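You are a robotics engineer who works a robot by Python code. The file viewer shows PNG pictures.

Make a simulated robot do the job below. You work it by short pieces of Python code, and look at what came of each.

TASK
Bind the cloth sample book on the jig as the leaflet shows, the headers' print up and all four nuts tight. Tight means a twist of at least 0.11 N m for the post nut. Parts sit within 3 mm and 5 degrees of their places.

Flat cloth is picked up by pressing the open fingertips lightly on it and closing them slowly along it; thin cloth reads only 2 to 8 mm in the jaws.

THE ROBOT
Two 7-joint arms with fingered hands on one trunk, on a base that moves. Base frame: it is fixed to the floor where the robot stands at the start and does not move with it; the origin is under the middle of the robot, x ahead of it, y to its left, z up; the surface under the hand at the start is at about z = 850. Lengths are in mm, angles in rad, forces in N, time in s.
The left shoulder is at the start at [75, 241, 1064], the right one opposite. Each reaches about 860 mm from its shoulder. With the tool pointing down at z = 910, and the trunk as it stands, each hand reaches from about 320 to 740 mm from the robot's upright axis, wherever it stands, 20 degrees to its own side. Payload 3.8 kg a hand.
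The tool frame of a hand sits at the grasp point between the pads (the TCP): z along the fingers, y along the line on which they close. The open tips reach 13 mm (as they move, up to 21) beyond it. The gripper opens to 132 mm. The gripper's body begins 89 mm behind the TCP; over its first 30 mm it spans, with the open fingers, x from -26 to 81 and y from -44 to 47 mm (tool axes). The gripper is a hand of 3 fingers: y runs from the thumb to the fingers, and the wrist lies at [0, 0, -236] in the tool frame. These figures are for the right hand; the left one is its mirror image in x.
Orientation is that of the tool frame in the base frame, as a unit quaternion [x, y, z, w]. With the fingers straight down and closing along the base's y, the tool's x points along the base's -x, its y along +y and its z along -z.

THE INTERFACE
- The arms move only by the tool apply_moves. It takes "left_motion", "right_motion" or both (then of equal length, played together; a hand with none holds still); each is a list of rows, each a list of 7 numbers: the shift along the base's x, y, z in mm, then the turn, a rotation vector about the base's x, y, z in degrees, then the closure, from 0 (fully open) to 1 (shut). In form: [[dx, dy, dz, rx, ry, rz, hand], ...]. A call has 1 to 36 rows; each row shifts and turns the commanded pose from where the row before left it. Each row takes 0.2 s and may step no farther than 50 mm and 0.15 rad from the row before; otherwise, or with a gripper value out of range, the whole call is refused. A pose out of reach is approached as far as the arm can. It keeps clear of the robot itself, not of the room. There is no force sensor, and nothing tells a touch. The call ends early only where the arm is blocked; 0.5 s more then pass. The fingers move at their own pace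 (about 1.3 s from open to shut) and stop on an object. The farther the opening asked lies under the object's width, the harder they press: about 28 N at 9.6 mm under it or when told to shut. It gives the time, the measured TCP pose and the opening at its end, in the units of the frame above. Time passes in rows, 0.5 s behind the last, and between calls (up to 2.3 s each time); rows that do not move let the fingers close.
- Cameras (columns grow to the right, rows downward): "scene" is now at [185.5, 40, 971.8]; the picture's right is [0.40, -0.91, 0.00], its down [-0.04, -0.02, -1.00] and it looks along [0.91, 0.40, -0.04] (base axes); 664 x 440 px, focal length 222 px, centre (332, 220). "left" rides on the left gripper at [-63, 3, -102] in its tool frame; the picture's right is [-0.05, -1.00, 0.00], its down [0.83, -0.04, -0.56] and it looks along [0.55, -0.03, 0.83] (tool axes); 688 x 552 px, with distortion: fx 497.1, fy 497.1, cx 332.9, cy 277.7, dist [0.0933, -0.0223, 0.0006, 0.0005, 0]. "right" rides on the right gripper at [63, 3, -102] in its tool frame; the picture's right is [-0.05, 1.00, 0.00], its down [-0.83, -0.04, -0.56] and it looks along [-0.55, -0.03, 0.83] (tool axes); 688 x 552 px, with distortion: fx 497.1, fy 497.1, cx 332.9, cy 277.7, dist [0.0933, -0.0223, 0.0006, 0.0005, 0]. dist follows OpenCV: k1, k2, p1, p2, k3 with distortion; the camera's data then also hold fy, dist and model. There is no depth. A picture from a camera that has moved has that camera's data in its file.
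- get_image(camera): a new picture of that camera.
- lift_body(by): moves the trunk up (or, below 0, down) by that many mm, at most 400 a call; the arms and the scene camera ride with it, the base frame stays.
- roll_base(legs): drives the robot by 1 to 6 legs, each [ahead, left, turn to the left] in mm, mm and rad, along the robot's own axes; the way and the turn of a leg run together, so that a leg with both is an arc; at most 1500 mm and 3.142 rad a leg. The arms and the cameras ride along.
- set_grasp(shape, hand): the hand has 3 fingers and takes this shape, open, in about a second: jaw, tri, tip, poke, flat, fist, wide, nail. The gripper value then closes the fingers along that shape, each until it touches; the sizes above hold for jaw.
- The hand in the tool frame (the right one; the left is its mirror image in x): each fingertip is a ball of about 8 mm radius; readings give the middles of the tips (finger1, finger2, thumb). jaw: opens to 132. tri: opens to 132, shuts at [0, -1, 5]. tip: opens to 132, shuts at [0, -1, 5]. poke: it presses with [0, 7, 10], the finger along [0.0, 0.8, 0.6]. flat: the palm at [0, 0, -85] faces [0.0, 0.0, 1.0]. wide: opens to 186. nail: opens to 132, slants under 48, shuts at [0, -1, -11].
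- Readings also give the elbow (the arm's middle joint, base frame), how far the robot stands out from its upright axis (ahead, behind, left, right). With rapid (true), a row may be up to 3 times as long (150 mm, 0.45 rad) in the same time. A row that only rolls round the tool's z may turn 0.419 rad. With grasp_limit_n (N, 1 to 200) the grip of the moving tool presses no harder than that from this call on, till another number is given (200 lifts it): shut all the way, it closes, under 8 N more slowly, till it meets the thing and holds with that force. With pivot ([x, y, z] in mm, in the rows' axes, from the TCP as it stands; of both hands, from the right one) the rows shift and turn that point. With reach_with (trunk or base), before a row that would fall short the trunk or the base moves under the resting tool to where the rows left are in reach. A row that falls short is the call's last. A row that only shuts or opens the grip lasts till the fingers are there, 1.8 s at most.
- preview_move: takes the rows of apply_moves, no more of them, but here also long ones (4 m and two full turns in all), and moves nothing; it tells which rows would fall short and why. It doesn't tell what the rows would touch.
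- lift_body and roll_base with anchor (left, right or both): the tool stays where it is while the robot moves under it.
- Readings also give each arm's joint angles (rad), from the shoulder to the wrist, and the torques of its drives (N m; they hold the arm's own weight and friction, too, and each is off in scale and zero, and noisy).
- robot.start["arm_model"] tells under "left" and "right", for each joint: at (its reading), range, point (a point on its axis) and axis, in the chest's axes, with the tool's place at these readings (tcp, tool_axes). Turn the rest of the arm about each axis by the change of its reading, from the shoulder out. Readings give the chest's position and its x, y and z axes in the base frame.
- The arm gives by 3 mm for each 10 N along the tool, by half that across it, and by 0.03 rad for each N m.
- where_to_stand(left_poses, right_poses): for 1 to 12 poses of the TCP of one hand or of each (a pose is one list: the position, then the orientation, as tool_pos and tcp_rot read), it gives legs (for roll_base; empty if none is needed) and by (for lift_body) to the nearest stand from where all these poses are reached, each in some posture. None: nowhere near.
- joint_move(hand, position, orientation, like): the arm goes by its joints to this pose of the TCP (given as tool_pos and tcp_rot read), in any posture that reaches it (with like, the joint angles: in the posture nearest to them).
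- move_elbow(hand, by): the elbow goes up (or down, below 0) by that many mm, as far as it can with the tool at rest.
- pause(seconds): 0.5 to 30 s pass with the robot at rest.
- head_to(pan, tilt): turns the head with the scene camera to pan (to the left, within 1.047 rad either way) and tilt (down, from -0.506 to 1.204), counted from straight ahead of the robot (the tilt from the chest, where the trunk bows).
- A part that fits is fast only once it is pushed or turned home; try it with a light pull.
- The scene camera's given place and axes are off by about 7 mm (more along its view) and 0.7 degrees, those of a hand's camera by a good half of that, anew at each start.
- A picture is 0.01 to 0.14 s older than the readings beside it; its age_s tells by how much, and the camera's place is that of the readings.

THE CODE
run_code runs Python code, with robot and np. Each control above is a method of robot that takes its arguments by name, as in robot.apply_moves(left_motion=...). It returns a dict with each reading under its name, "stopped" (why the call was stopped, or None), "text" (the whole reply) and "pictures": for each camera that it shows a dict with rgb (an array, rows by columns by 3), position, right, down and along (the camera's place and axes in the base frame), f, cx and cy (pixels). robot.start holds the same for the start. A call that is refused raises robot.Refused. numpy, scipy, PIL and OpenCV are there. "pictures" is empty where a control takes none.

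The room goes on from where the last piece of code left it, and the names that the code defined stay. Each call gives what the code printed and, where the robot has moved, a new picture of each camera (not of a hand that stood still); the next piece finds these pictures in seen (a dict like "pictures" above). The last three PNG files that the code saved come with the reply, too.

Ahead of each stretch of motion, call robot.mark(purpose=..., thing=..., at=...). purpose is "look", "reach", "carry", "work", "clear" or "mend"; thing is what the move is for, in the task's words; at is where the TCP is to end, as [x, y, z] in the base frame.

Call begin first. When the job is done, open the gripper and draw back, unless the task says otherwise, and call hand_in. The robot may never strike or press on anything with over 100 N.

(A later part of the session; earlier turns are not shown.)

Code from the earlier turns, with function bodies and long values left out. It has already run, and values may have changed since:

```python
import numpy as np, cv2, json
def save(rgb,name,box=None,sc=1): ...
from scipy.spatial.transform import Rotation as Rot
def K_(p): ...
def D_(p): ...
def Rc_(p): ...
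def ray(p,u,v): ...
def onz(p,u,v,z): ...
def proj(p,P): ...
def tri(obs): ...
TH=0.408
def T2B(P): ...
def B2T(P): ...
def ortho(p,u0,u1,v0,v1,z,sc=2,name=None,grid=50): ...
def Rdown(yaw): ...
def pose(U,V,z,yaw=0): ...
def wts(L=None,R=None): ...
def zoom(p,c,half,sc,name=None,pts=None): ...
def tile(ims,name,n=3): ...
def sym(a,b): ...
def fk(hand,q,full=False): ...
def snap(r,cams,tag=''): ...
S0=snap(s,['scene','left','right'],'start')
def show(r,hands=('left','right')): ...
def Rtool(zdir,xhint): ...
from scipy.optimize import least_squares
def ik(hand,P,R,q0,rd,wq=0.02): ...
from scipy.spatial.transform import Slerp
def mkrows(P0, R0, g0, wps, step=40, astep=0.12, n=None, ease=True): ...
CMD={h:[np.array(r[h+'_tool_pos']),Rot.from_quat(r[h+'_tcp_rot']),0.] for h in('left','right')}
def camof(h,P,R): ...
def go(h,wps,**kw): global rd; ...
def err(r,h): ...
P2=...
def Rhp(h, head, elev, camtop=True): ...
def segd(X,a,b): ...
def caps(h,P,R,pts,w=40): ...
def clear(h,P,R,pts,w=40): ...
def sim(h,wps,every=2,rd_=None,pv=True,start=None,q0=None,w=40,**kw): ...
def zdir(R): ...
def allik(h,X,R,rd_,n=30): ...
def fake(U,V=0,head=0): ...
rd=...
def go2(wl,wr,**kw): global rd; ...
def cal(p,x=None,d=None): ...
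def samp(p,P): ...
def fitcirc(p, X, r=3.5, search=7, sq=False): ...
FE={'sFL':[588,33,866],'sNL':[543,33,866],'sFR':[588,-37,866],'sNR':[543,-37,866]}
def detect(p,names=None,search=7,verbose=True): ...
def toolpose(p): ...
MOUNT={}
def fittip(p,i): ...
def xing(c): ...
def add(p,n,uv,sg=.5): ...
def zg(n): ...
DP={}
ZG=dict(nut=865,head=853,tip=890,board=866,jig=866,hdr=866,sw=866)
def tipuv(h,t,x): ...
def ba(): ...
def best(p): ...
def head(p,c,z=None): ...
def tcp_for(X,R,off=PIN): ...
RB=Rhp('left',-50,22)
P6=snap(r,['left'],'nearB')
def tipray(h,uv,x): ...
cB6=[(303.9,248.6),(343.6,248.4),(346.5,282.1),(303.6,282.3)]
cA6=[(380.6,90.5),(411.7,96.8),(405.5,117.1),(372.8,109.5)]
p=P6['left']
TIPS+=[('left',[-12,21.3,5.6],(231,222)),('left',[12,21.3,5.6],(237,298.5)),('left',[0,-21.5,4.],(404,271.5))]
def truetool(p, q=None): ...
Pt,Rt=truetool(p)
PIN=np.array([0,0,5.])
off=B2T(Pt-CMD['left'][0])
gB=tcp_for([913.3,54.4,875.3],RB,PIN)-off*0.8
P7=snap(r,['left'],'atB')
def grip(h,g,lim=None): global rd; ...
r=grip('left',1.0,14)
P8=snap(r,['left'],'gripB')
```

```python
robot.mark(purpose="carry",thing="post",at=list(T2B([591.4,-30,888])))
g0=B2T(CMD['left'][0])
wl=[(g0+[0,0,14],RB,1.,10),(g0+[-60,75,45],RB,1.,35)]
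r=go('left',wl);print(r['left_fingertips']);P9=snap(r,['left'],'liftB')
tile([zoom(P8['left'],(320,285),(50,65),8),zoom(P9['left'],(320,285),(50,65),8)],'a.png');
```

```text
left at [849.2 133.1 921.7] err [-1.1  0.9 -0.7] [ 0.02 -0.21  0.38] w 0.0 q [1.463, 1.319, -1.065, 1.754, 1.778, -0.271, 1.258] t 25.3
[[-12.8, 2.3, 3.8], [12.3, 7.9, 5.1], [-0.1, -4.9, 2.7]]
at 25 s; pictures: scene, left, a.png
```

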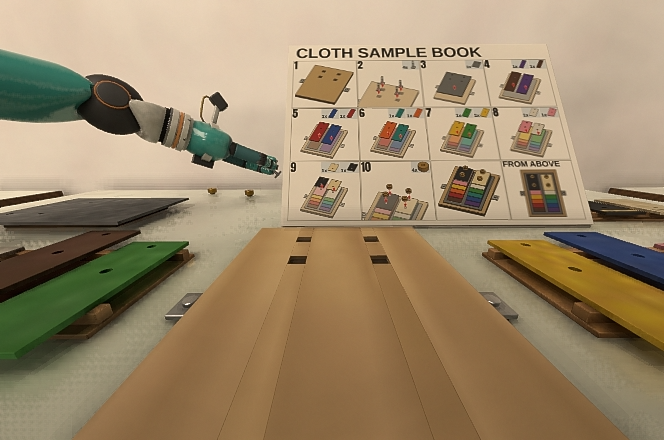

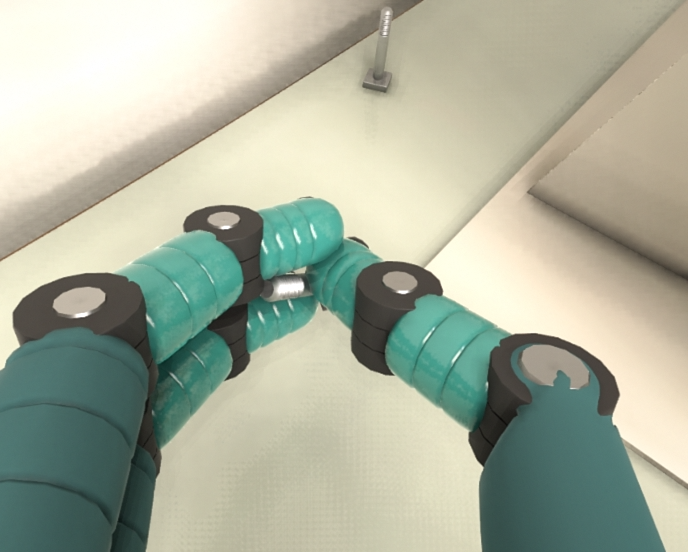

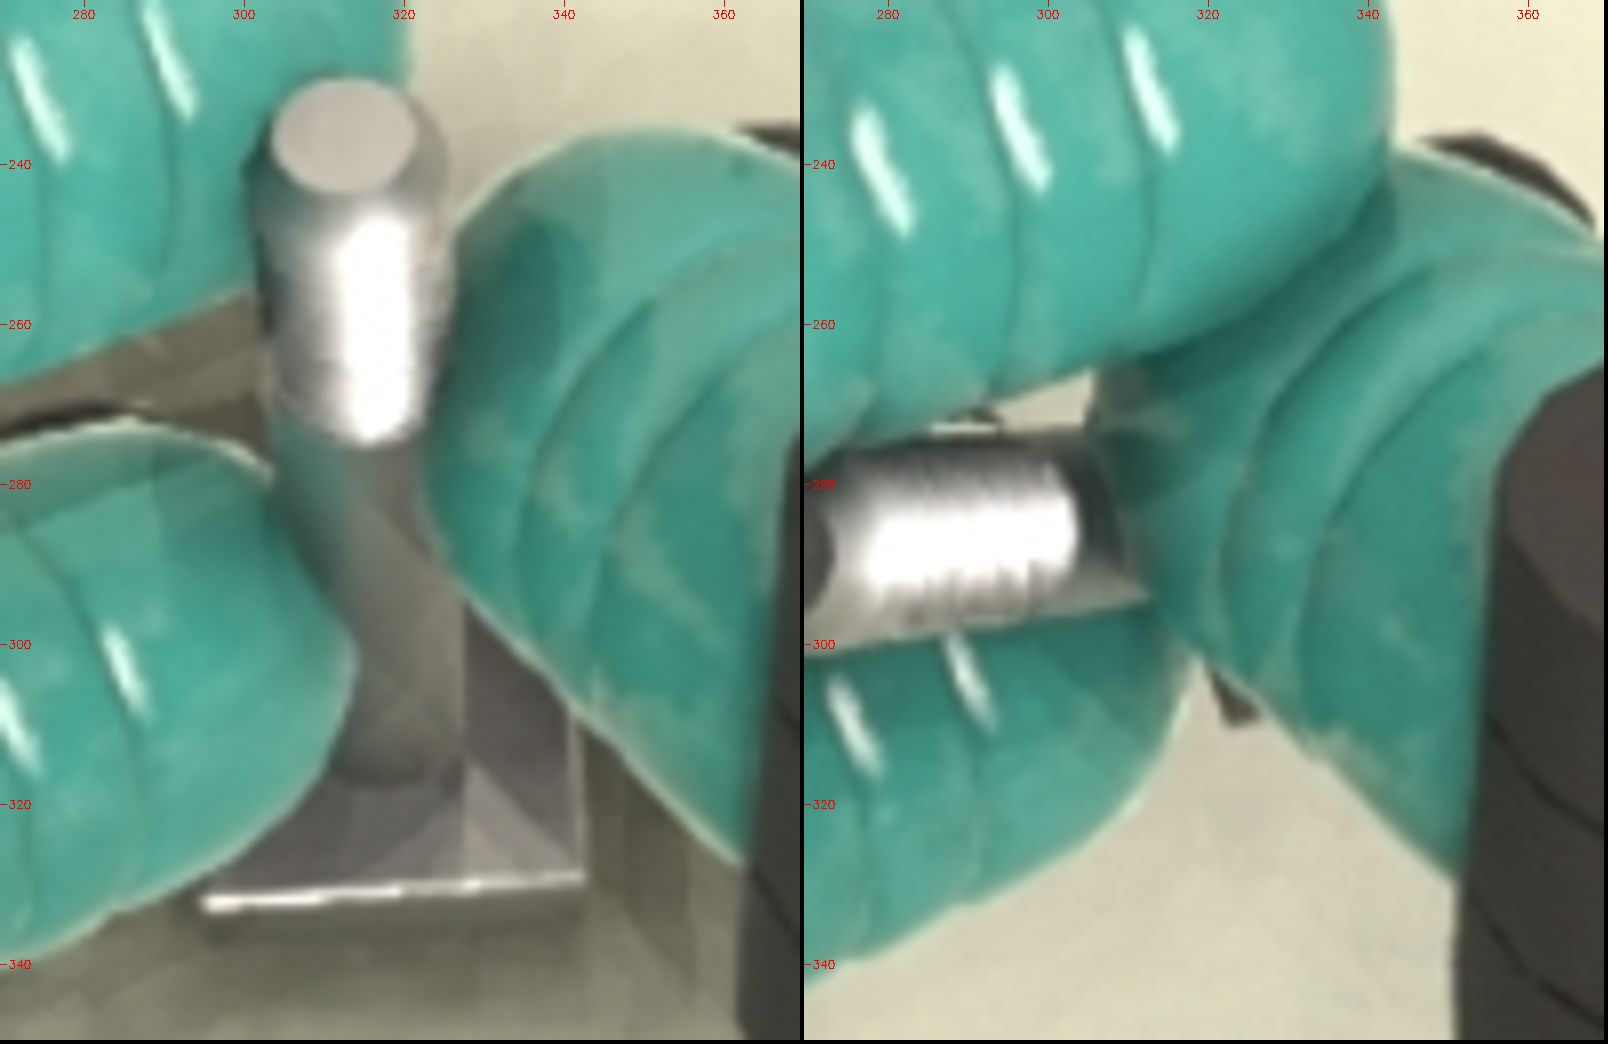

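```python
g=snap(rd,['scene'],'liftB');P9['scene']=g['scene']
q=robot.get_image(camera='left')['pictures']['left']
tile([zoom(P9['scene'],(268,165),24,14),zoom(q,(300,280),56,6)],'a.png');
```

```text
at 25 s; pictures: a.png
```

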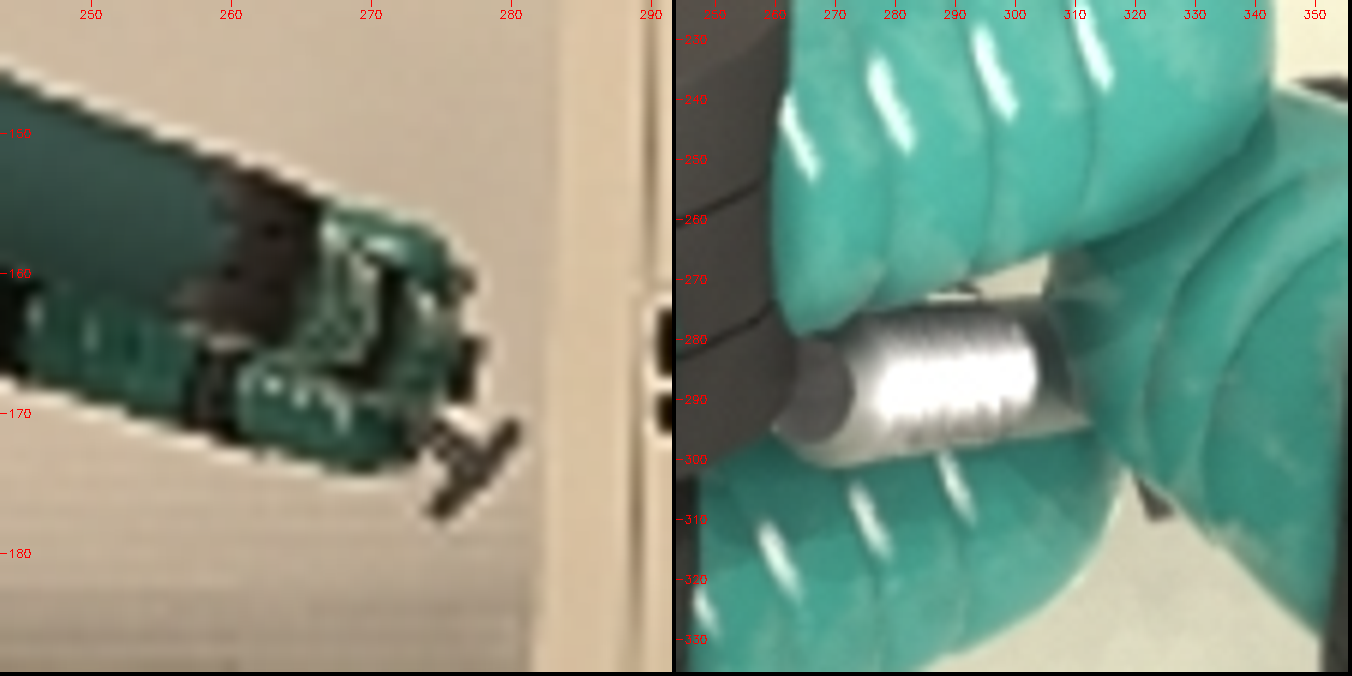

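```python
def handcam(h,rgb=None):
    sg=1 if h=='right' else -1;M=MOUNT[h][1].as_matrix()
    q=dict(S0[h]);q['position']=np.array([63.*sg,3,-102]);q['right'],q['down'],q['along']=M.T
    if rgb is not None: q['rgb']=rgb
    return cal(q)
def intool(q,P,R):
    m=dict(q);m['position']=R.inv().apply(q['position']-P)
    for k in('right','down','along'): m[k]=R.inv().apply(q[k])
    return m
HW,HT,PL=6.8,3.5,40.5
def postpts(x):
    R=Rot.from_rotvec(x[3:6]);return lambda v:x[:3]+R.apply(v)   # origin: bottom centre of head, z up the shank
def drawpost(q,x,c,half,sc):
    a=zoom(q,c,half,sc);W=postpts(x);u0,v0=int(round(c[0]))-half,int(round(c[1]))-half
    def pl(P):
        uv=(proj(q,W(np.array(P,float)))-[u0,v0]+.5)*sc;cv2.polylines(a,[np.round(uv*16).astype(np.int32)],False,(255,0,255),1,cv2.LINE_AA,4)
    sq=np.array([[1,1],[1,-1],[-1,-1],[-1,1],[1,1]])*HW;an=np.linspace(0,2*np.pi,25)
    for z in(0,HT): pl(np.c_[sq,np.full(5,z)])
    for z,r in((HT,3),(PL-2,3),(PL,2)): pl(np.c_[r*np.cos(an),r*np.sin(an),np.full(25,z)])
    return a
detect(P9['scene'],['sFL','sNL','sFR','sNR'],4)
hc=handcam('left',P9['left']['rgb']);sc_=intool(cal(P9['scene']),CMD['left'][0],CMD['left'][1])
def linedist(q,W,uv):
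    a,b=W([0,0,0]),W([0,0,40]);d=ray(q,*uv);n=np.cross(d,b-a);return abs((a-q['position'])@n)/np.linalg.norm(n)
def f(x):
    W=postpts(x);o=list((proj(hc,W([0,0,PL]))[0]-[266,288.5])/.5)
    o+=[(linedist(hc,W,uv)-3)/.15 for uv in[(275,275.2),(304,273.3),(272,301.2),(311,295)]]
    o+=list((proj(sc_,W([0,0,HT/2]))[0]-[277.4,174.2])/.7)
    o+=list((proj(hc,W([HW,HW,HT*.6]))[0]-[324,310])/2)
    o+=[(linedist(sc_,W,(274,171.3)))/1.5]
    return o
res=[]
for k in range(12):
    R0=Rot.align_vectors([[-.4,.5,-.75]],[[0,0,1]])[0]*Rot.from_rotvec([0,0,k*np.pi/6])
    o=least_squares(f,np.r_[14,-12,24,R0.as_rotvec()]);res.append((o.cost,o.x))
res.sort(key=lambda t:t[0])
for c,x in res[:8]: print(round(c,2),x[:3].round(1),Rot.from_rotvec(x[3:]).as_matrix().T.round(2).tolist())
xB=res[0][1];print(np.round(f(xB),1))
tile([drawpost(sc_,xB,(268,165),24,14),drawpost(hc,xB,(305,280),56,6)],'a.png')
```

```text
21 scene liftB sNL(546.3,35.6 r7.18 e0.12) sNR(545.9,-33.6 r7.35 e0.28)
2.97 [14.2 -6.2 20.1] [[0.53, 0.83, 0.16], [0.72, -0.34, -0.61], [-0.45, 0.44, -0.78]]
2.97 [14.2 -6.2 20.1] [[0.53, 0.83, 0.16], [0.72, -0.34, -0.61], [-0.45, 0.44, -0.78]]
2.97 [14.2 -6.2 20.1] [[0.53, 0.83, 0.16], [0.72, -0.34, -0.61], [-0.45, 0.44, -0.78]]
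2.97 [14.2 -6.2 20.1] [[0.53, 0.83, 0.16], [0.72, -0.34, -0.61], [-0.45, 0.44, -0.78]]
2.97 [14.2 -6.2 20.1] [[0.53, 0.83, 0.16], [0.72, -0.34, -0.61], [-0.45, 0.44, -0.78]]
2.97 [14.2 -6.2 20.1] [[0.53, 0.83, 0.16], [0.72, -0.34, -0.61], [-0.45, 0.44, -0.78]]
2.97 [14.2 -6.2 20.1] [[0.53, 0.83, 0.16], [0.72, -0.34, -0.61], [-0.45, 0.44, -0.78]]
2.97 [14.2 -6.2 20.1] [[0.53, 0.83, 0.16], [0.72, -0.34, -0.61], [-0.45, 0.44, -0.78]]
[-0.1  0.4 -1.3 -1.1 -0.7 -1.   0.5  1.  -0.1  0.2  0.1]
at 25 s; pictures: a.png
```

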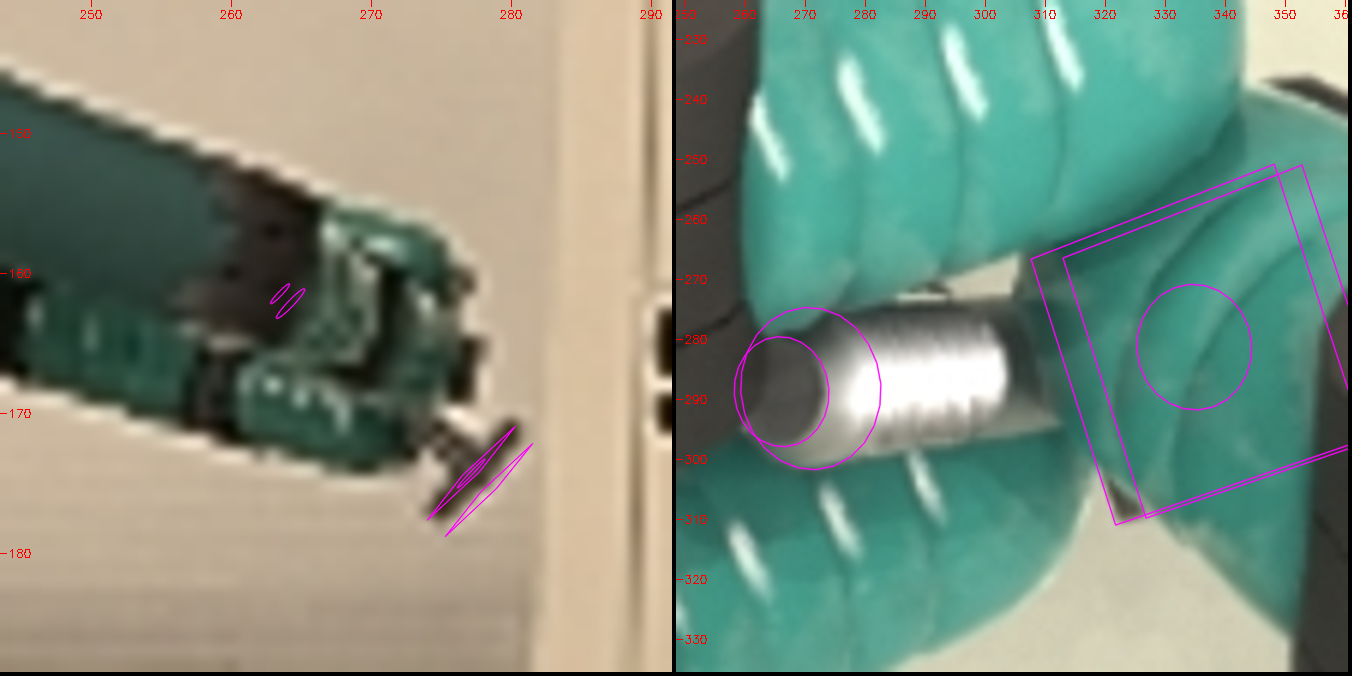

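```python
JY=np.radians(-0.25)
def place_for(x,X,k,yaw0=JY):
    # tool pose that puts the held part (pose x in tool) upright at bench point X with yaw k*90deg
    Rw=Rot.from_rotvec([0,0,TH+yaw0+k*np.pi/2]);R=Rw*Rot.from_rotvec(x[3:6]).inv()
    return np.array(X,float)-B2T(R.apply(x[:3])),R
for k in range(4):
    P_,R_=place_for(xB,[591.4,-33.9,880],k);z=zdir(R_);print(k,P_.round(1),'head',np.degrees(np.arctan2(z[1],z[0])).round(),'el',np.degrees(np.arcsin(-z[2])).round(),np.degrees((R_*RB.inv()).magnitude()).round())
```

```text
0 [585.9 -33.9 904.8] head -76.0 el 51.0 68.0
1 [591.4 -39.4 904.8] head 14.0 el 51.0 57.0
2 [596.9 -33.9 904.8] head 104.0 el 51.0 131.0
3 [591.4 -28.4 904.8] head -166.0 el 51.0 146.0
at 25 s; pictures: none, as the robot has not moved
```

```python
P_,R_=place_for(xB,[590,-33.9,879],0)
sl=Slerp([0,1],Rot.concatenate([RB,R_]))
wl=[((740,165,930),sl(.3),1.),((620,110,925),sl(.75),1.),((586,10,912),R_,1.),(P_,R_,1.,20)]
_,P,R,q=sim('left',wl,2,w=6,step=35,astep=.1)
```

```text
0 [850. 132. 922.] [ 1.46  1.32 -1.06  1.75  1.79 -0.28  1.24] 0.0 0.0 elb [ 479.  487. 1048.] wr [ 709.  300. 1011.] [(61, 'fing-table'), (71, 'wrist-table')]
2 [803. 152. 927.] [ 1.34  1.43 -0.93  1.87  1.94 -0.36  1.  ] 0.0 0.0 elb [ 445.  512. 1056.] wr [ 676.  326. 1025.] [(70, 'fing-table'), (76, 'fing-table')]
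4 [747. 165. 930.] [ 1.23  1.56 -0.82  2.01  2.07 -0.44  0.77] 0.0 0.0 elb [ 410.  532. 1076.] wr [ 639.  343. 1042.] [(78, 'tip-leaf'), (78, 'fing-table')]
6 [698. 159. 929.] [ 1.21  1.65 -0.79  2.14  2.07 -0.5   0.67] 0.0 0.0 elb [ 391.  538. 1096.] wr [ 609.  337. 1057.] [(66, 'tip-leaf'), (68, 'tip-leaf')]
8 [653. 138. 928.] [ 1.26  1.67 -0.8   2.26  1.95 -0.56  0.71] 0.0 0.0 elb [ 389.  538. 1106.] wr [ 581.  312. 1071.] [(55, 'tip-leaf'), (63, 'tip-leaf')]
10 [619. 109. 925.] [ 1.36  1.61 -0.82  2.36  1.77 -0.69  0.82] 0.0 0.0 elb [ 409.  530. 1100.] wr [ 563.  274. 1085.] [(56, 'tip-leaf'), (61, 'tip-leaf')]
12 [593.  46. 917.] [ 1.53  1.35 -0.91  2.41  1.51 -0.91  1.05] 0.0 0.0 elb [ 479.  489. 1072.] wr [ 550.  199. 1092.] [(61, 'tip-leaf'), (68, 'fing-table')]
14 [585.  -9. 909.] [ 1.66  1.11 -1.    2.36  1.38 -1.04  1.15] 0.0 0.0 elb [ 533.  432. 1056.] wr [ 548.  136. 1092.] [(61, 'fing-table'), (63, 'tip-leaf')]
16 [584. -34. 904.] [ 1.68  1.02 -1.03  2.33  1.31 -1.07  1.22] 0.0 0.0 elb [ 550.  407. 1048.] wr [ 547.  110. 1087.] [(56, 'fing-table'), (61, 'tip-leaf')]
every row is in reach
left fingertips at the last pose, as now bent (base frame): [[550.0, 189.0, 908.0], [561.0, 209.0, 898.0], [546.0, 200.0, 899.0]]
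at 25 s; pictures: scene
```

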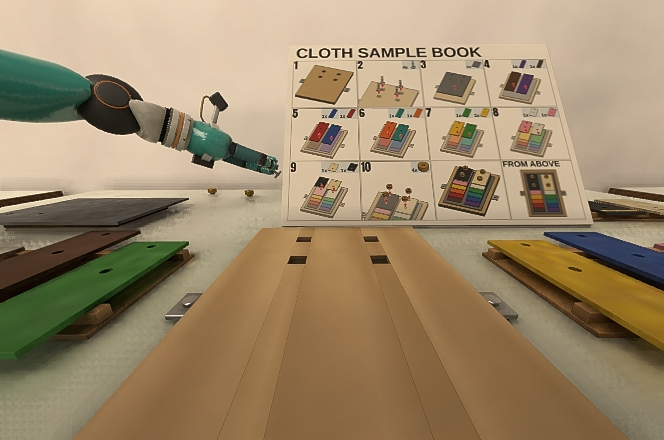

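```python
_snap=snap
def snap(r,cams,tag=''):
    o=_snap(r,cams,tag)
    for p in o.values(): p['cmd']={h:(CMD[h][0].copy(),CMD[h][1]) for h in CMD}
    return o
r=go('left',wl,step=35,astep=.1);print(r['left_fingertips']);P10=snap(r,['left','scene'],'overFR')
hc=handcam('left',P10['left']['rgb']);sc_=intool(cal(P10['scene']),*CMD['left'][:2])
tile([drawpost(sc_,xB,(370,215),34,10),drawpost(hc,xB,(315,280),56,6)],'a.png')
```

```text
left at [584.1 -32.5 904.1] err [-0.3  1.3  0.3] [ 0.    0.11 -0.29] w 0.0 q [1.669, 1.019, -1.016, 2.335, 1.314, -1.073, 1.21] t 28.9
[[-12.0, 2.3, 4.1], [11.5, 7.0, 5.9], [0.6, -7.0, 4.4]]
at 29 s; pictures: scene, left, a.png
```

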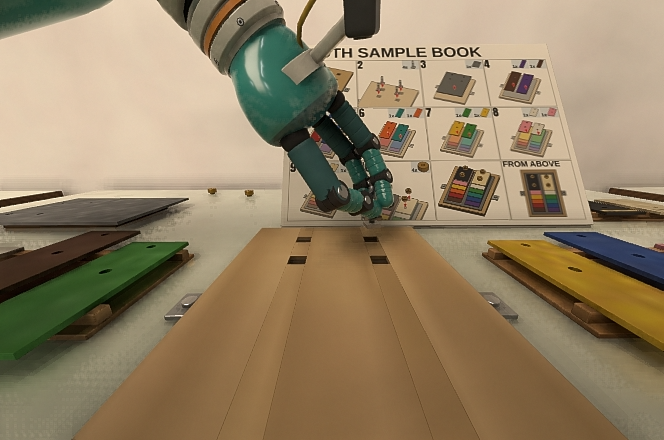

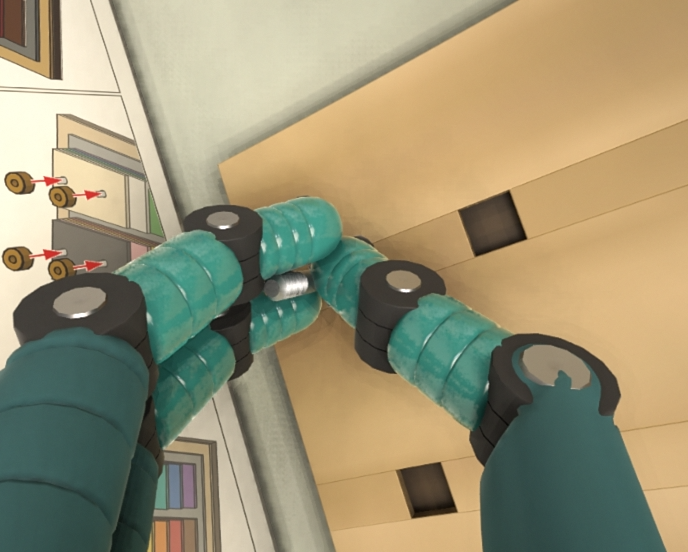

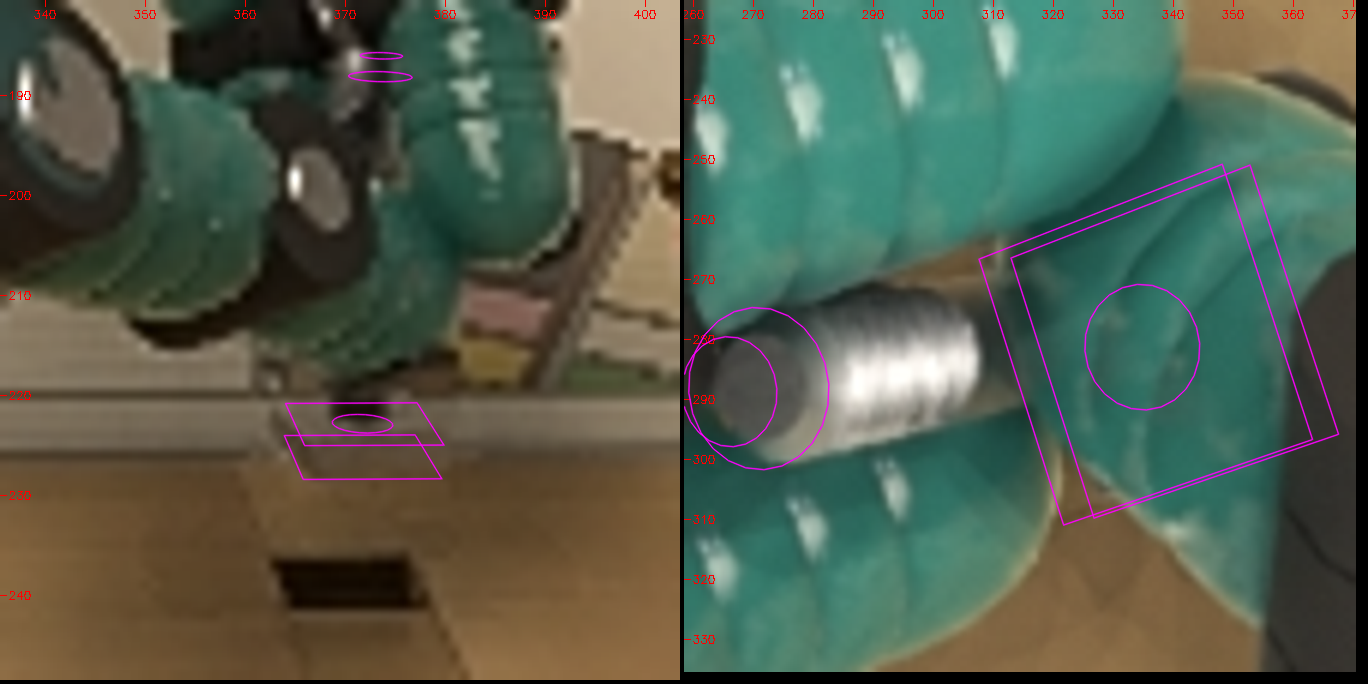

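```python
def enh(a):
    a=a.astype(float);lo,hi=np.percentile(a,1),np.percentile(a,99.5);return np.clip((a-lo)/(hi-lo)*255,0,255).astype(np.uint8)
tile([enh(zoom(P10['scene'],(371,226),20,17)),zoom(P10['left'],(300,285),42,8)],'a.png')
Ro=Rhp('right',75,62,False)
for X in([575,-125,905],[570,-140,915]):
    c=camof('right',T2B(X),Ro);print(B2T(c['position']).round(),proj(c,T2B([[591.4,-33.9,865],[546.6,-33.6,865],[591.6,35.8,865],[546.8,36,865]])).round())
wr=[((550,-280,980),Rhp('right',40,72,False),0),((570,-135,912),Ro,0)]
_=sim('right',wr,2,w=132)
```

```text
[ 545. -224.  965.] [[359. 286.]
 [463. 269.]
 [391. 340.]
 [474. 329.]]
[ 540. -239.  975.] [[356. 283.]
 [451. 267.]
 [387. 334.]
 [464. 323.]]
0 [ 540. -400. 1030.] [ 2.1   2.09 -1.17  2.15  2.02 -1.75 -0.96] 0.0 0.0 elb [ 272. -544. 1177.] wr [ 519. -400. 1265.] [(170, 'tip-leaf'), (173, 'upper-table')]
2 [ 541. -376. 1021.] [ 2.11  2.1  -1.19  2.23  2.03 -1.66 -1.07] 0.0 0.0 elb [ 269. -544. 1176.] wr [ 509. -385. 1255.] [(174, 'upper-table'), (175, 'tip-leaf')]
4 [ 544. -340. 1006.] [ 2.12  2.1  -1.21  2.33  2.02 -1.53 -1.2 ] 0.0 0.0 elb [ 270. -544. 1176.] wr [ 500. -363. 1237.] [(149, 'tip-leaf'), (174, 'upper-table')]
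6 [ 548. -300.  989.] [ 2.11  2.07 -1.24  2.41  2.   -1.38 -1.31] 0.0 0.0 elb [ 281. -544. 1176.] wr [ 495. -339. 1216.] [(115, 'tip-leaf'), (137, 'fing-leaf')]
8 [ 553. -256.  969.] [ 2.09  1.99 -1.28  2.47  1.97 -1.23 -1.42] 0.0 0.0 elb [ 305. -543. 1176.] wr [ 499. -316. 1191.] [(90, 'tip-leaf'), (107, 'fing-leaf')]
10 [ 559. -205.  946.] [ 2.04  1.86 -1.32  2.48  1.91 -1.09 -1.53] 0.0 0.0 elb [ 348. -536. 1174.] wr [ 514. -288. 1162.] [(63, 'tip-leaf'), (77, 'fing-leaf')]
12 [ 568. -150.  919.] [ 1.98  1.68 -1.35  2.46  1.82 -0.96 -1.62] 0.0 0.0 elb [ 405. -520. 1163.] wr [ 535. -252. 1129.] [(37, 'tip-leaf'), (48, 'fing-leaf')]
13 [ 570. -135.  912.] [ 1.97  1.62 -1.36  2.44  1.8  -0.94 -1.64] 0.0 0.0 elb [ 421. -513. 1158.] wr [ 541. -242. 1121.] [(31, 'tip-leaf'), (40, 'fing-leaf')]
every row is in reach
right fingertips at the last pose, as now bent (base frame): [[504.0, 83.0, 902.0], [501.0, 104.0, 913.0], [650.0, 115.0, 908.0]]
at 29 s; pictures: scene, a.png
```

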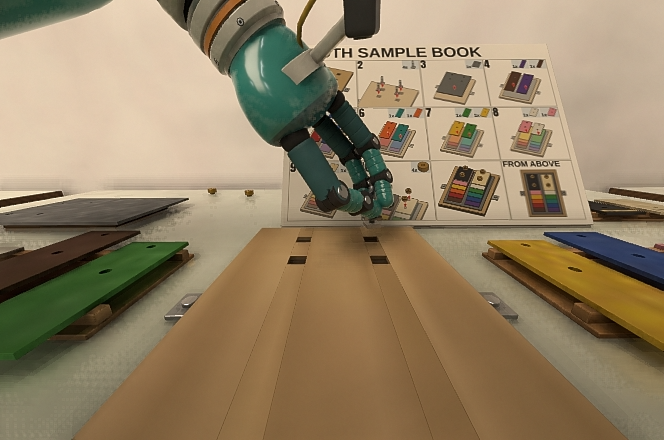

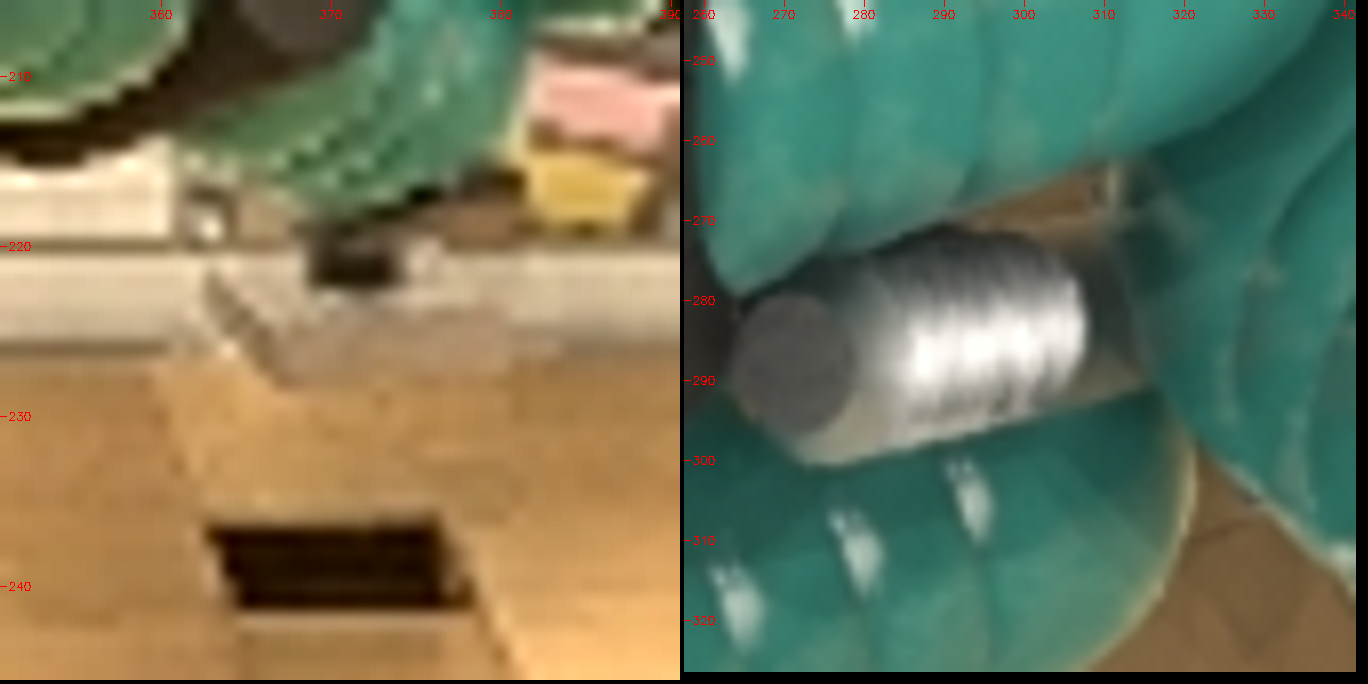

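```python
robot.mark(purpose="look",thing="post over its socket",at=list(T2B([570,-135,912])))
g0=B2T(CMD['left'][0])
r=go2([(g0+[0,0,-8],None,1.)],wr,astep=.14);print(r['left_fingertips']);P11=snap(r,['left','right','scene'],'obsFR')
c=proj(cal(P11['right']),T2B([591.4,-33.9,872]))[0]
tile([enh(zoom(P11['scene'],(371,230),20,17)),zoom(P11['left'],(300,285),42,8),zoom(P11['right'],c,42,8)],'a.png',2)
```

```text
left at [583.6 -32.2 897.3] err [-0.8  1.7  1.5] [-0.14  0.1  -0.22] w 0.0 q [1.655, 1.018, -1.023, 2.339, 1.293, -1.066, 1.21] t 31.5
right at [ 567.9 -133.4  910.6] err [-2.1  1.6 -1.4] [0.23 0.22 0.22] w 132.2 q [1.979, 1.623, -1.375, 2.449, 1.799, -0.93, -1.637] t 31.5
[[-12.0, 2.3, 4.1], [11.5, 7.0, 5.9], [0.6, -7.0, 4.4]]
at 31 s; pictures: scene, right, left, a.png
```

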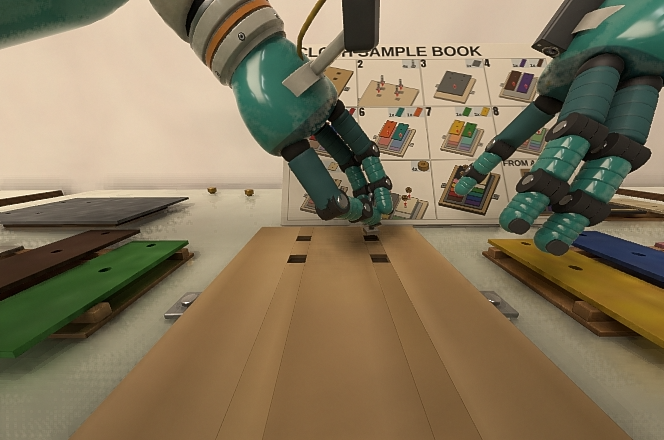

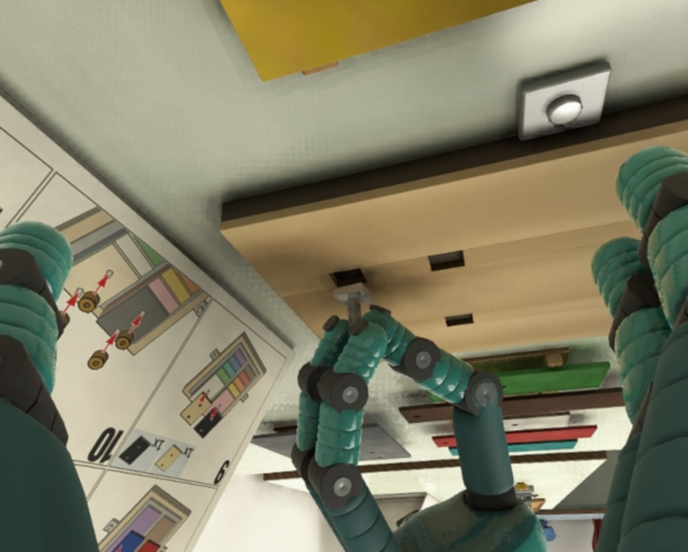

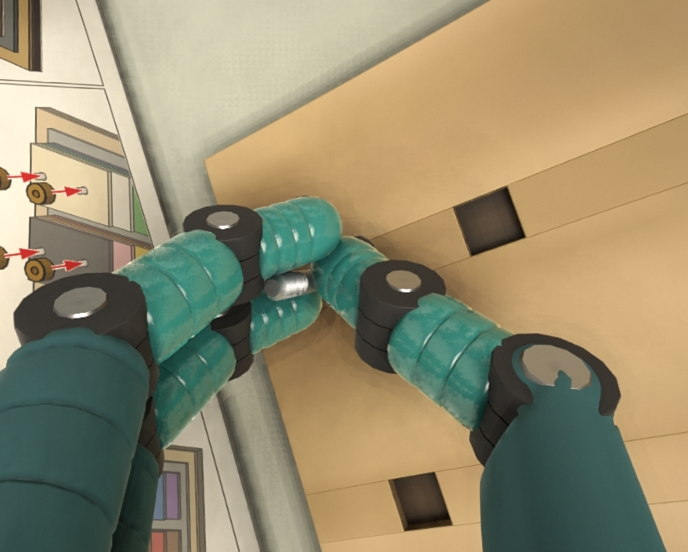

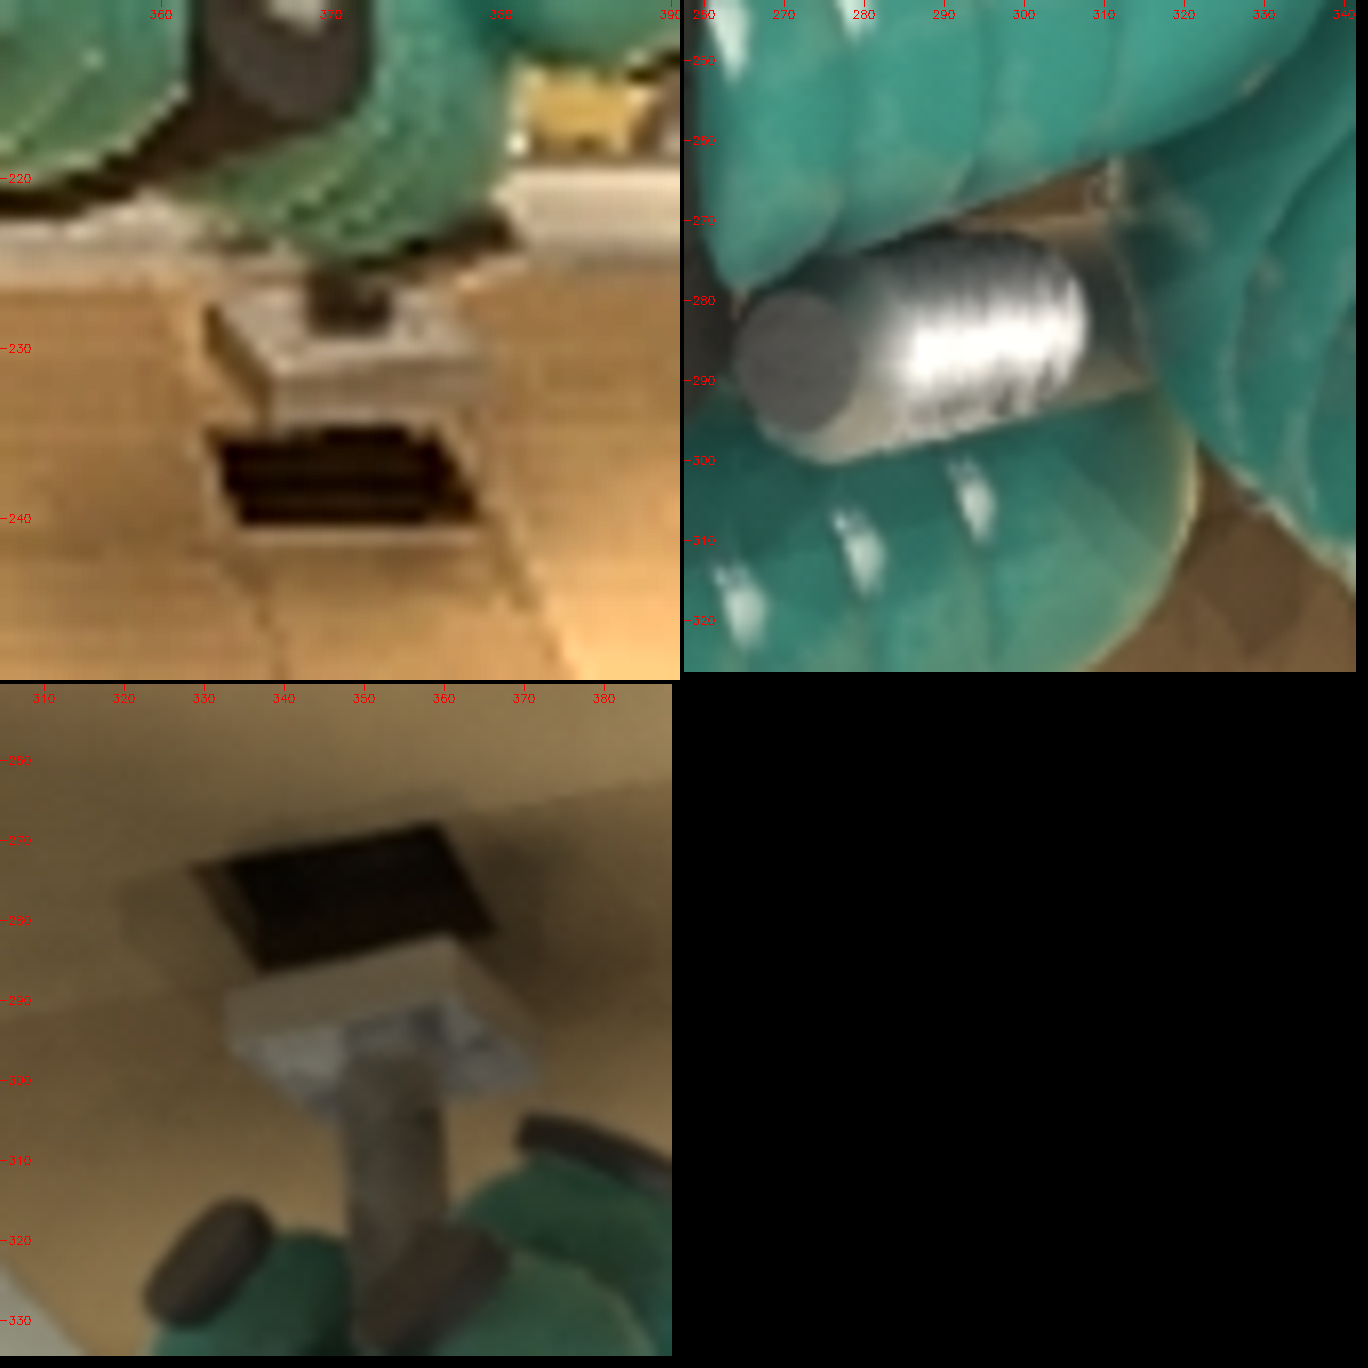

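```python
SK=['sFL','sNL','sFR','sNR']
for p in(P10['left'],P11['left'],P11['right'],P11['scene'],P10['scene']): detect(p,SK,3)
add(P11['right'],'sFR',xing([(328,273.0),(359.2,267.5),(366.8,281.3),(337,286.6)]),.4)
import io,contextlib
def baq(last=4):
    b=io.StringIO()
    with contextlib.redirect_stdout(b): ba()
    L=b.getvalue().split('\n');print('\n'.join([l for l in L if 'rms' in l][-last:]+[l for l in L if l[:5] in('scene','left ','right')]))
    print({k:round(float(v),2) for k,v in ZG.items()},{n:np.round(FE[n][:2],2).tolist() for n in SK})
baq(5)
def bench(q):
    m=dict(q)
    for k in('position','right','down','along'): m[k]=B2T(q[k])
    return m
def fitpost(pts,lines,x0,prior=None):
    def f(x):
        W=postpts(x);o=[]
        for q,v,uv,sg in pts: o+=list((proj(q,W(v))[0]-uv)/sg)
        for q,uv in lines: o.append((linedist(q,W,uv)-2.95)/.12)
        if prior is not None: o+=list((x-x0)/prior)
        return np.array(o)
    o=least_squares(f,x0);print('res',o.fun.round(1));return o.x
def nearest(q,x,uv):
    V=[[a*HW,b*HW,z] for a in(1,-1) for b in(1,-1) for z in(0,HT)];return V
qr,qs,ql=[bench(best(P11[c])) for c in('right','scene','left')]
H=HW
pts=[(qr,[H,-H,HT],(333.2,296.0),.5),(qr,[-H,-H,HT],(361,290.3),.5),(qr,[-H,H,HT],(372.3,299.8),.5),(qr,[H,-H,0],(332.5,288.3),.5),(qr,[-H,-H,0],(360.6,281.7),.5),
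(qs,[-H,H,HT],(366.6,231.3),.4),(qs,[-H,-H,HT],(379.2,230.4),.4),(qs,[H,H,HT],(362.6,227.4),.4),(qs,[-H,H,0],(366.6,234.7),.4),(qs,[-H,-H,0],(379.2,233.7),.4),(ql,[0,0,PL],(271.8,287.7),.7)]
lines=[(qr,uv) for uv in[(347.2,302),(348.3,318),(359.7,302),(360.6,316)]]+[(ql,uv) for uv in[(276,300.2),(315,291),(295,271.3),(309,269.5)]]
x=fitpost(pts,lines,np.r_[590,-34,870,0,0,0.]);print(x[:3].round(2),np.degrees(x[3:]).round(1),FE['sFR'])
tile([drawpost(qs,x,(371,230),20,17),drawpost(ql,x,(300,285),42,8),drawpost(qr,x,(350,295),42,8)],'a.png',2)
```

```text
22 left overFR sFL(592.2,33.7 r7.33 e0.03) sNR(547.6,-35.0 r7.32 e0.03)
24 left obsFR sFL(590.8,34.8 r7.38 e0.03) sNR(545.9,-34.3 r7.38 e0.03)
25 right obsFR sNL(545.8,34.2 r7.19 e0.09) sNR(545.6,-35.4 r7.23 e0.05)
26 scene obsFR sFL(591.7,35.7 r7.09 e0.26) sNL(546.3,35.8 r7.27 e0.10) sNR(546.3,-33.6 r7.44 e0.19)
23 scene overFR sFL(591.8,35.8 r7.11 e0.25) sNL(546.5,35.8 r7.26 e0.10) sFR(591.0,-33.7 r7.00 e0.18) sNR(545.9,-33.4 r7.21 e0.07)
22 left overFR 2 rms 0.03 d [ 0.7   0.31 -0.99 -0.02  0.03  0.03]
23 scene overFR 4 rms 0.06 d [ 0.04 -0.08 -0.09 -0.01 -0.   -0.03]
24 left obsFR 2 rms 0.04 d [-0.56  0.19  0.52 -0.01 -0.02 -0.04]
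25 right obsFR 3 rms 0.05 d [-0.2  -0.05  0.14  0.03 -0.01  0.  ]
26 scene obsFR 3 rms 0.06 d [-0.01 -0.01  0.08 -0.01 -0.    0.01]
scene [-6.36 -3.1  -9.79 -0.41 -0.17  0.16]
left [ 2.55 -4.22 -0.94 -0.06  0.27  0.27]
right [-1.69  0.14  0.   -0.13  0.46 -0.05]
{'nut': 863.5, 'head': 852.27, 'tip': 889.62, 'board': 866.0, 'jig': 863.69, 'hdr': 864.57, 'sw': 864.69} {'sFL': [591.75, 35.17], 'sNL': [546.77, 35.33], 'sFR': [591.54, -34.6], 'sNR': [546.62, -34.44]}
res [-0.1 -0.3  0.2 -1.8  0.6  0.1  0.7  0.9 -0.   0.9 -0.8  0.7  0.9 -0.4
 -0.6 -0.6 -0.8  0.5  0.7 -0.4 -0.1  0.  -1.3 -1.8 -0.9 -1.3 -0.4 -0.5
 -0.3 -0.6]
[589.71 -34.12 870.88] [-2.5  0.2  8.8] [np.float64(591.5433515798252), np.float64(-34.60444492814399), np.float64(863.6883899344662)]
at 31 s; pictures: a.png
```

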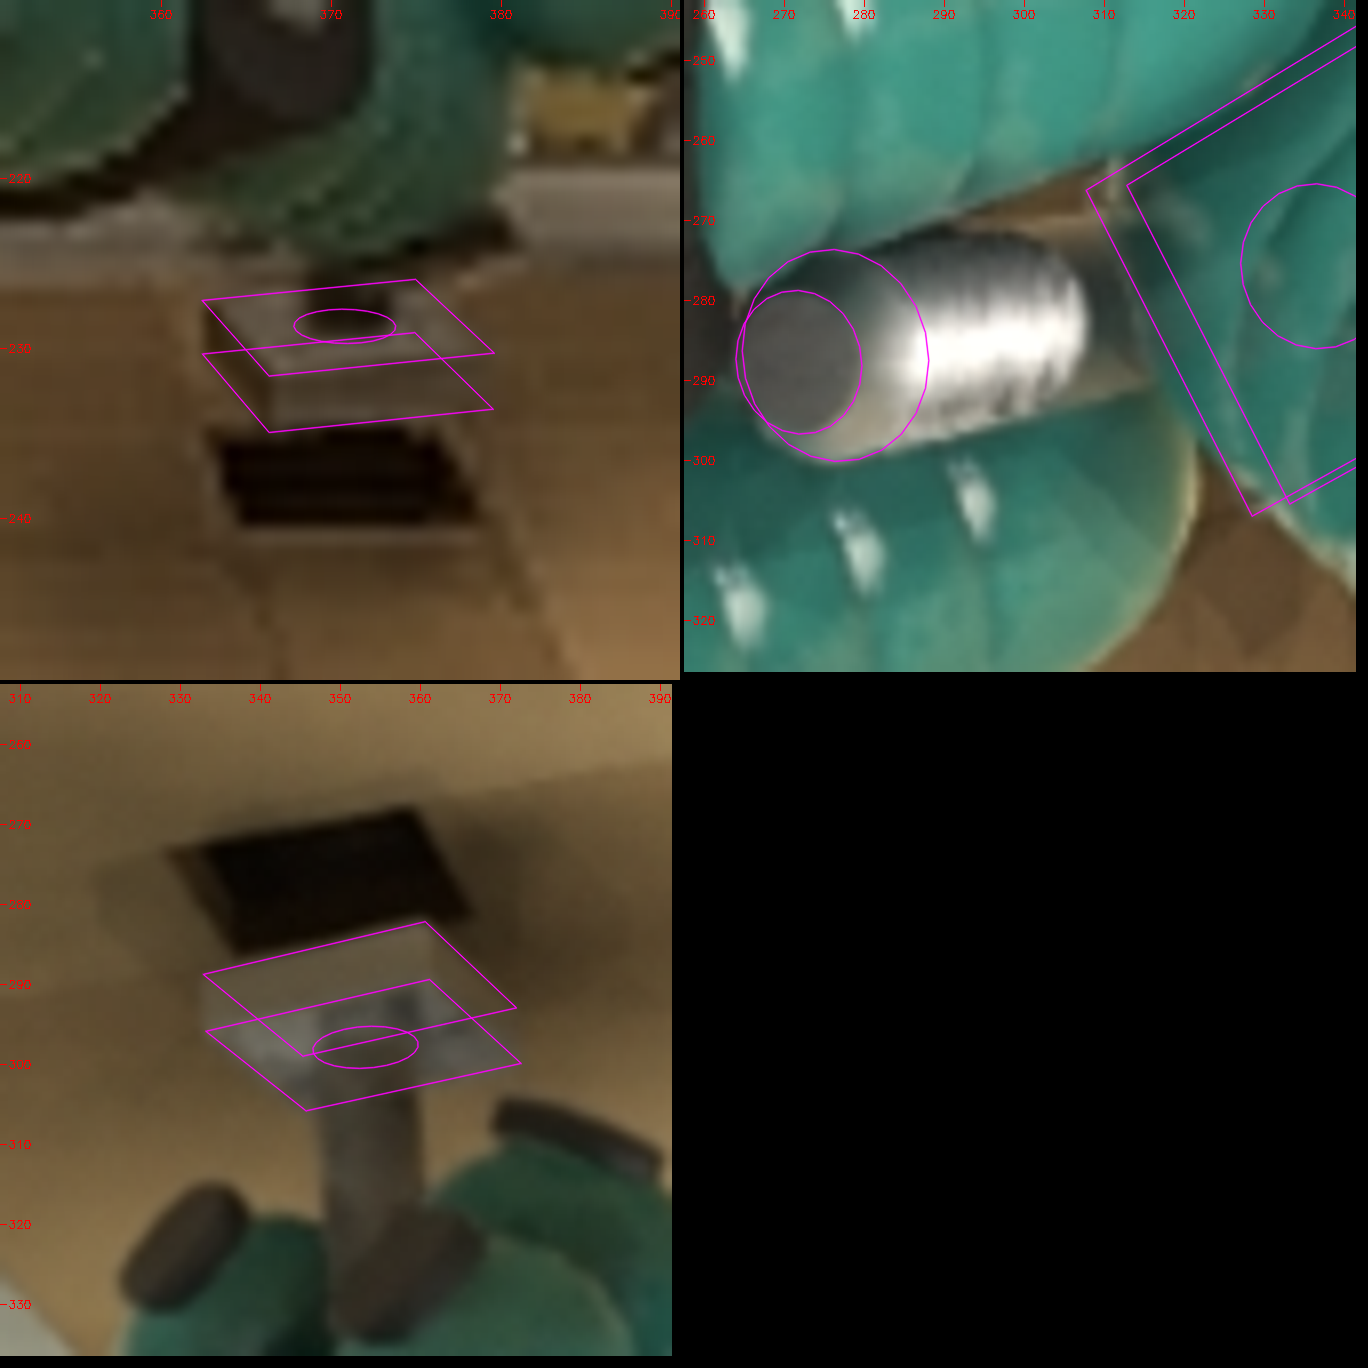

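```python
def correct(h,x,Xgoal,yaw=JY):
    # x: part pose in the bench frame as measured now; returns the command that takes it to Xgoal, upright
    dR=Rot.from_rotvec([0,0,yaw])*Rot.from_rotvec(x[3:6]).inv()
    Pn=np.array(Xgoal,float)+dR.apply(B2T(CMD[h][0])-x[:3])
    return Pn,Rot.from_rotvec(T2B(dR.as_rotvec()))*CMD[h][1]
robot.mark(purpose="carry",thing="post",at=list(T2B([586,-34,885])))
sk=np.array(FE['sFR'],float)
Pn,Rn=correct('left',x,sk+[0,0,1.5])
r=go('left',[(Pn,Rn,1.)],n=3);P12=snap(r,['left','right','scene'],'obsFR2')
for c in('left','right','scene'): detect(P12[c],SK,3)
x2=np.r_[sk+[0,0,1.5],0,0,JY]
tile([enh(zoom(P12['scene'],(371,234),20,17)),zoom(P12['left'],(300,285),42,8),enh(zoom(P12['right'],(348,285),28,12)),drawpost(bench(cal(P12['right'],None,DP[P11['right']['id']])),x2,(348,285),28,12)],'a.png',2)
```

```text
left at [586.2 -34.  890.8] err [0.  0.6 0.7] [-0.04  0.11  0.07] w 0.0 q [1.676, 1.005, -1.054, 2.251, 1.435, -1.051, 0.955] t 32.4
27 left obsFR2 sNR(546.5,-34.1 r7.39 e0.03)
28 right obsFR2 sNL(547.3,31.2 r7.16 e0.09) sNR(547.1,-37.8 r7.22 e0.07)
29 scene obsFR2 sFL(591.9,35.4 r7.11 e0.26) sNL(546.6,35.4 r7.37 e0.11) sNR(546.5,-34.2 r7.22 e0.08)
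at 32 s; pictures: scene, left, a.png
```

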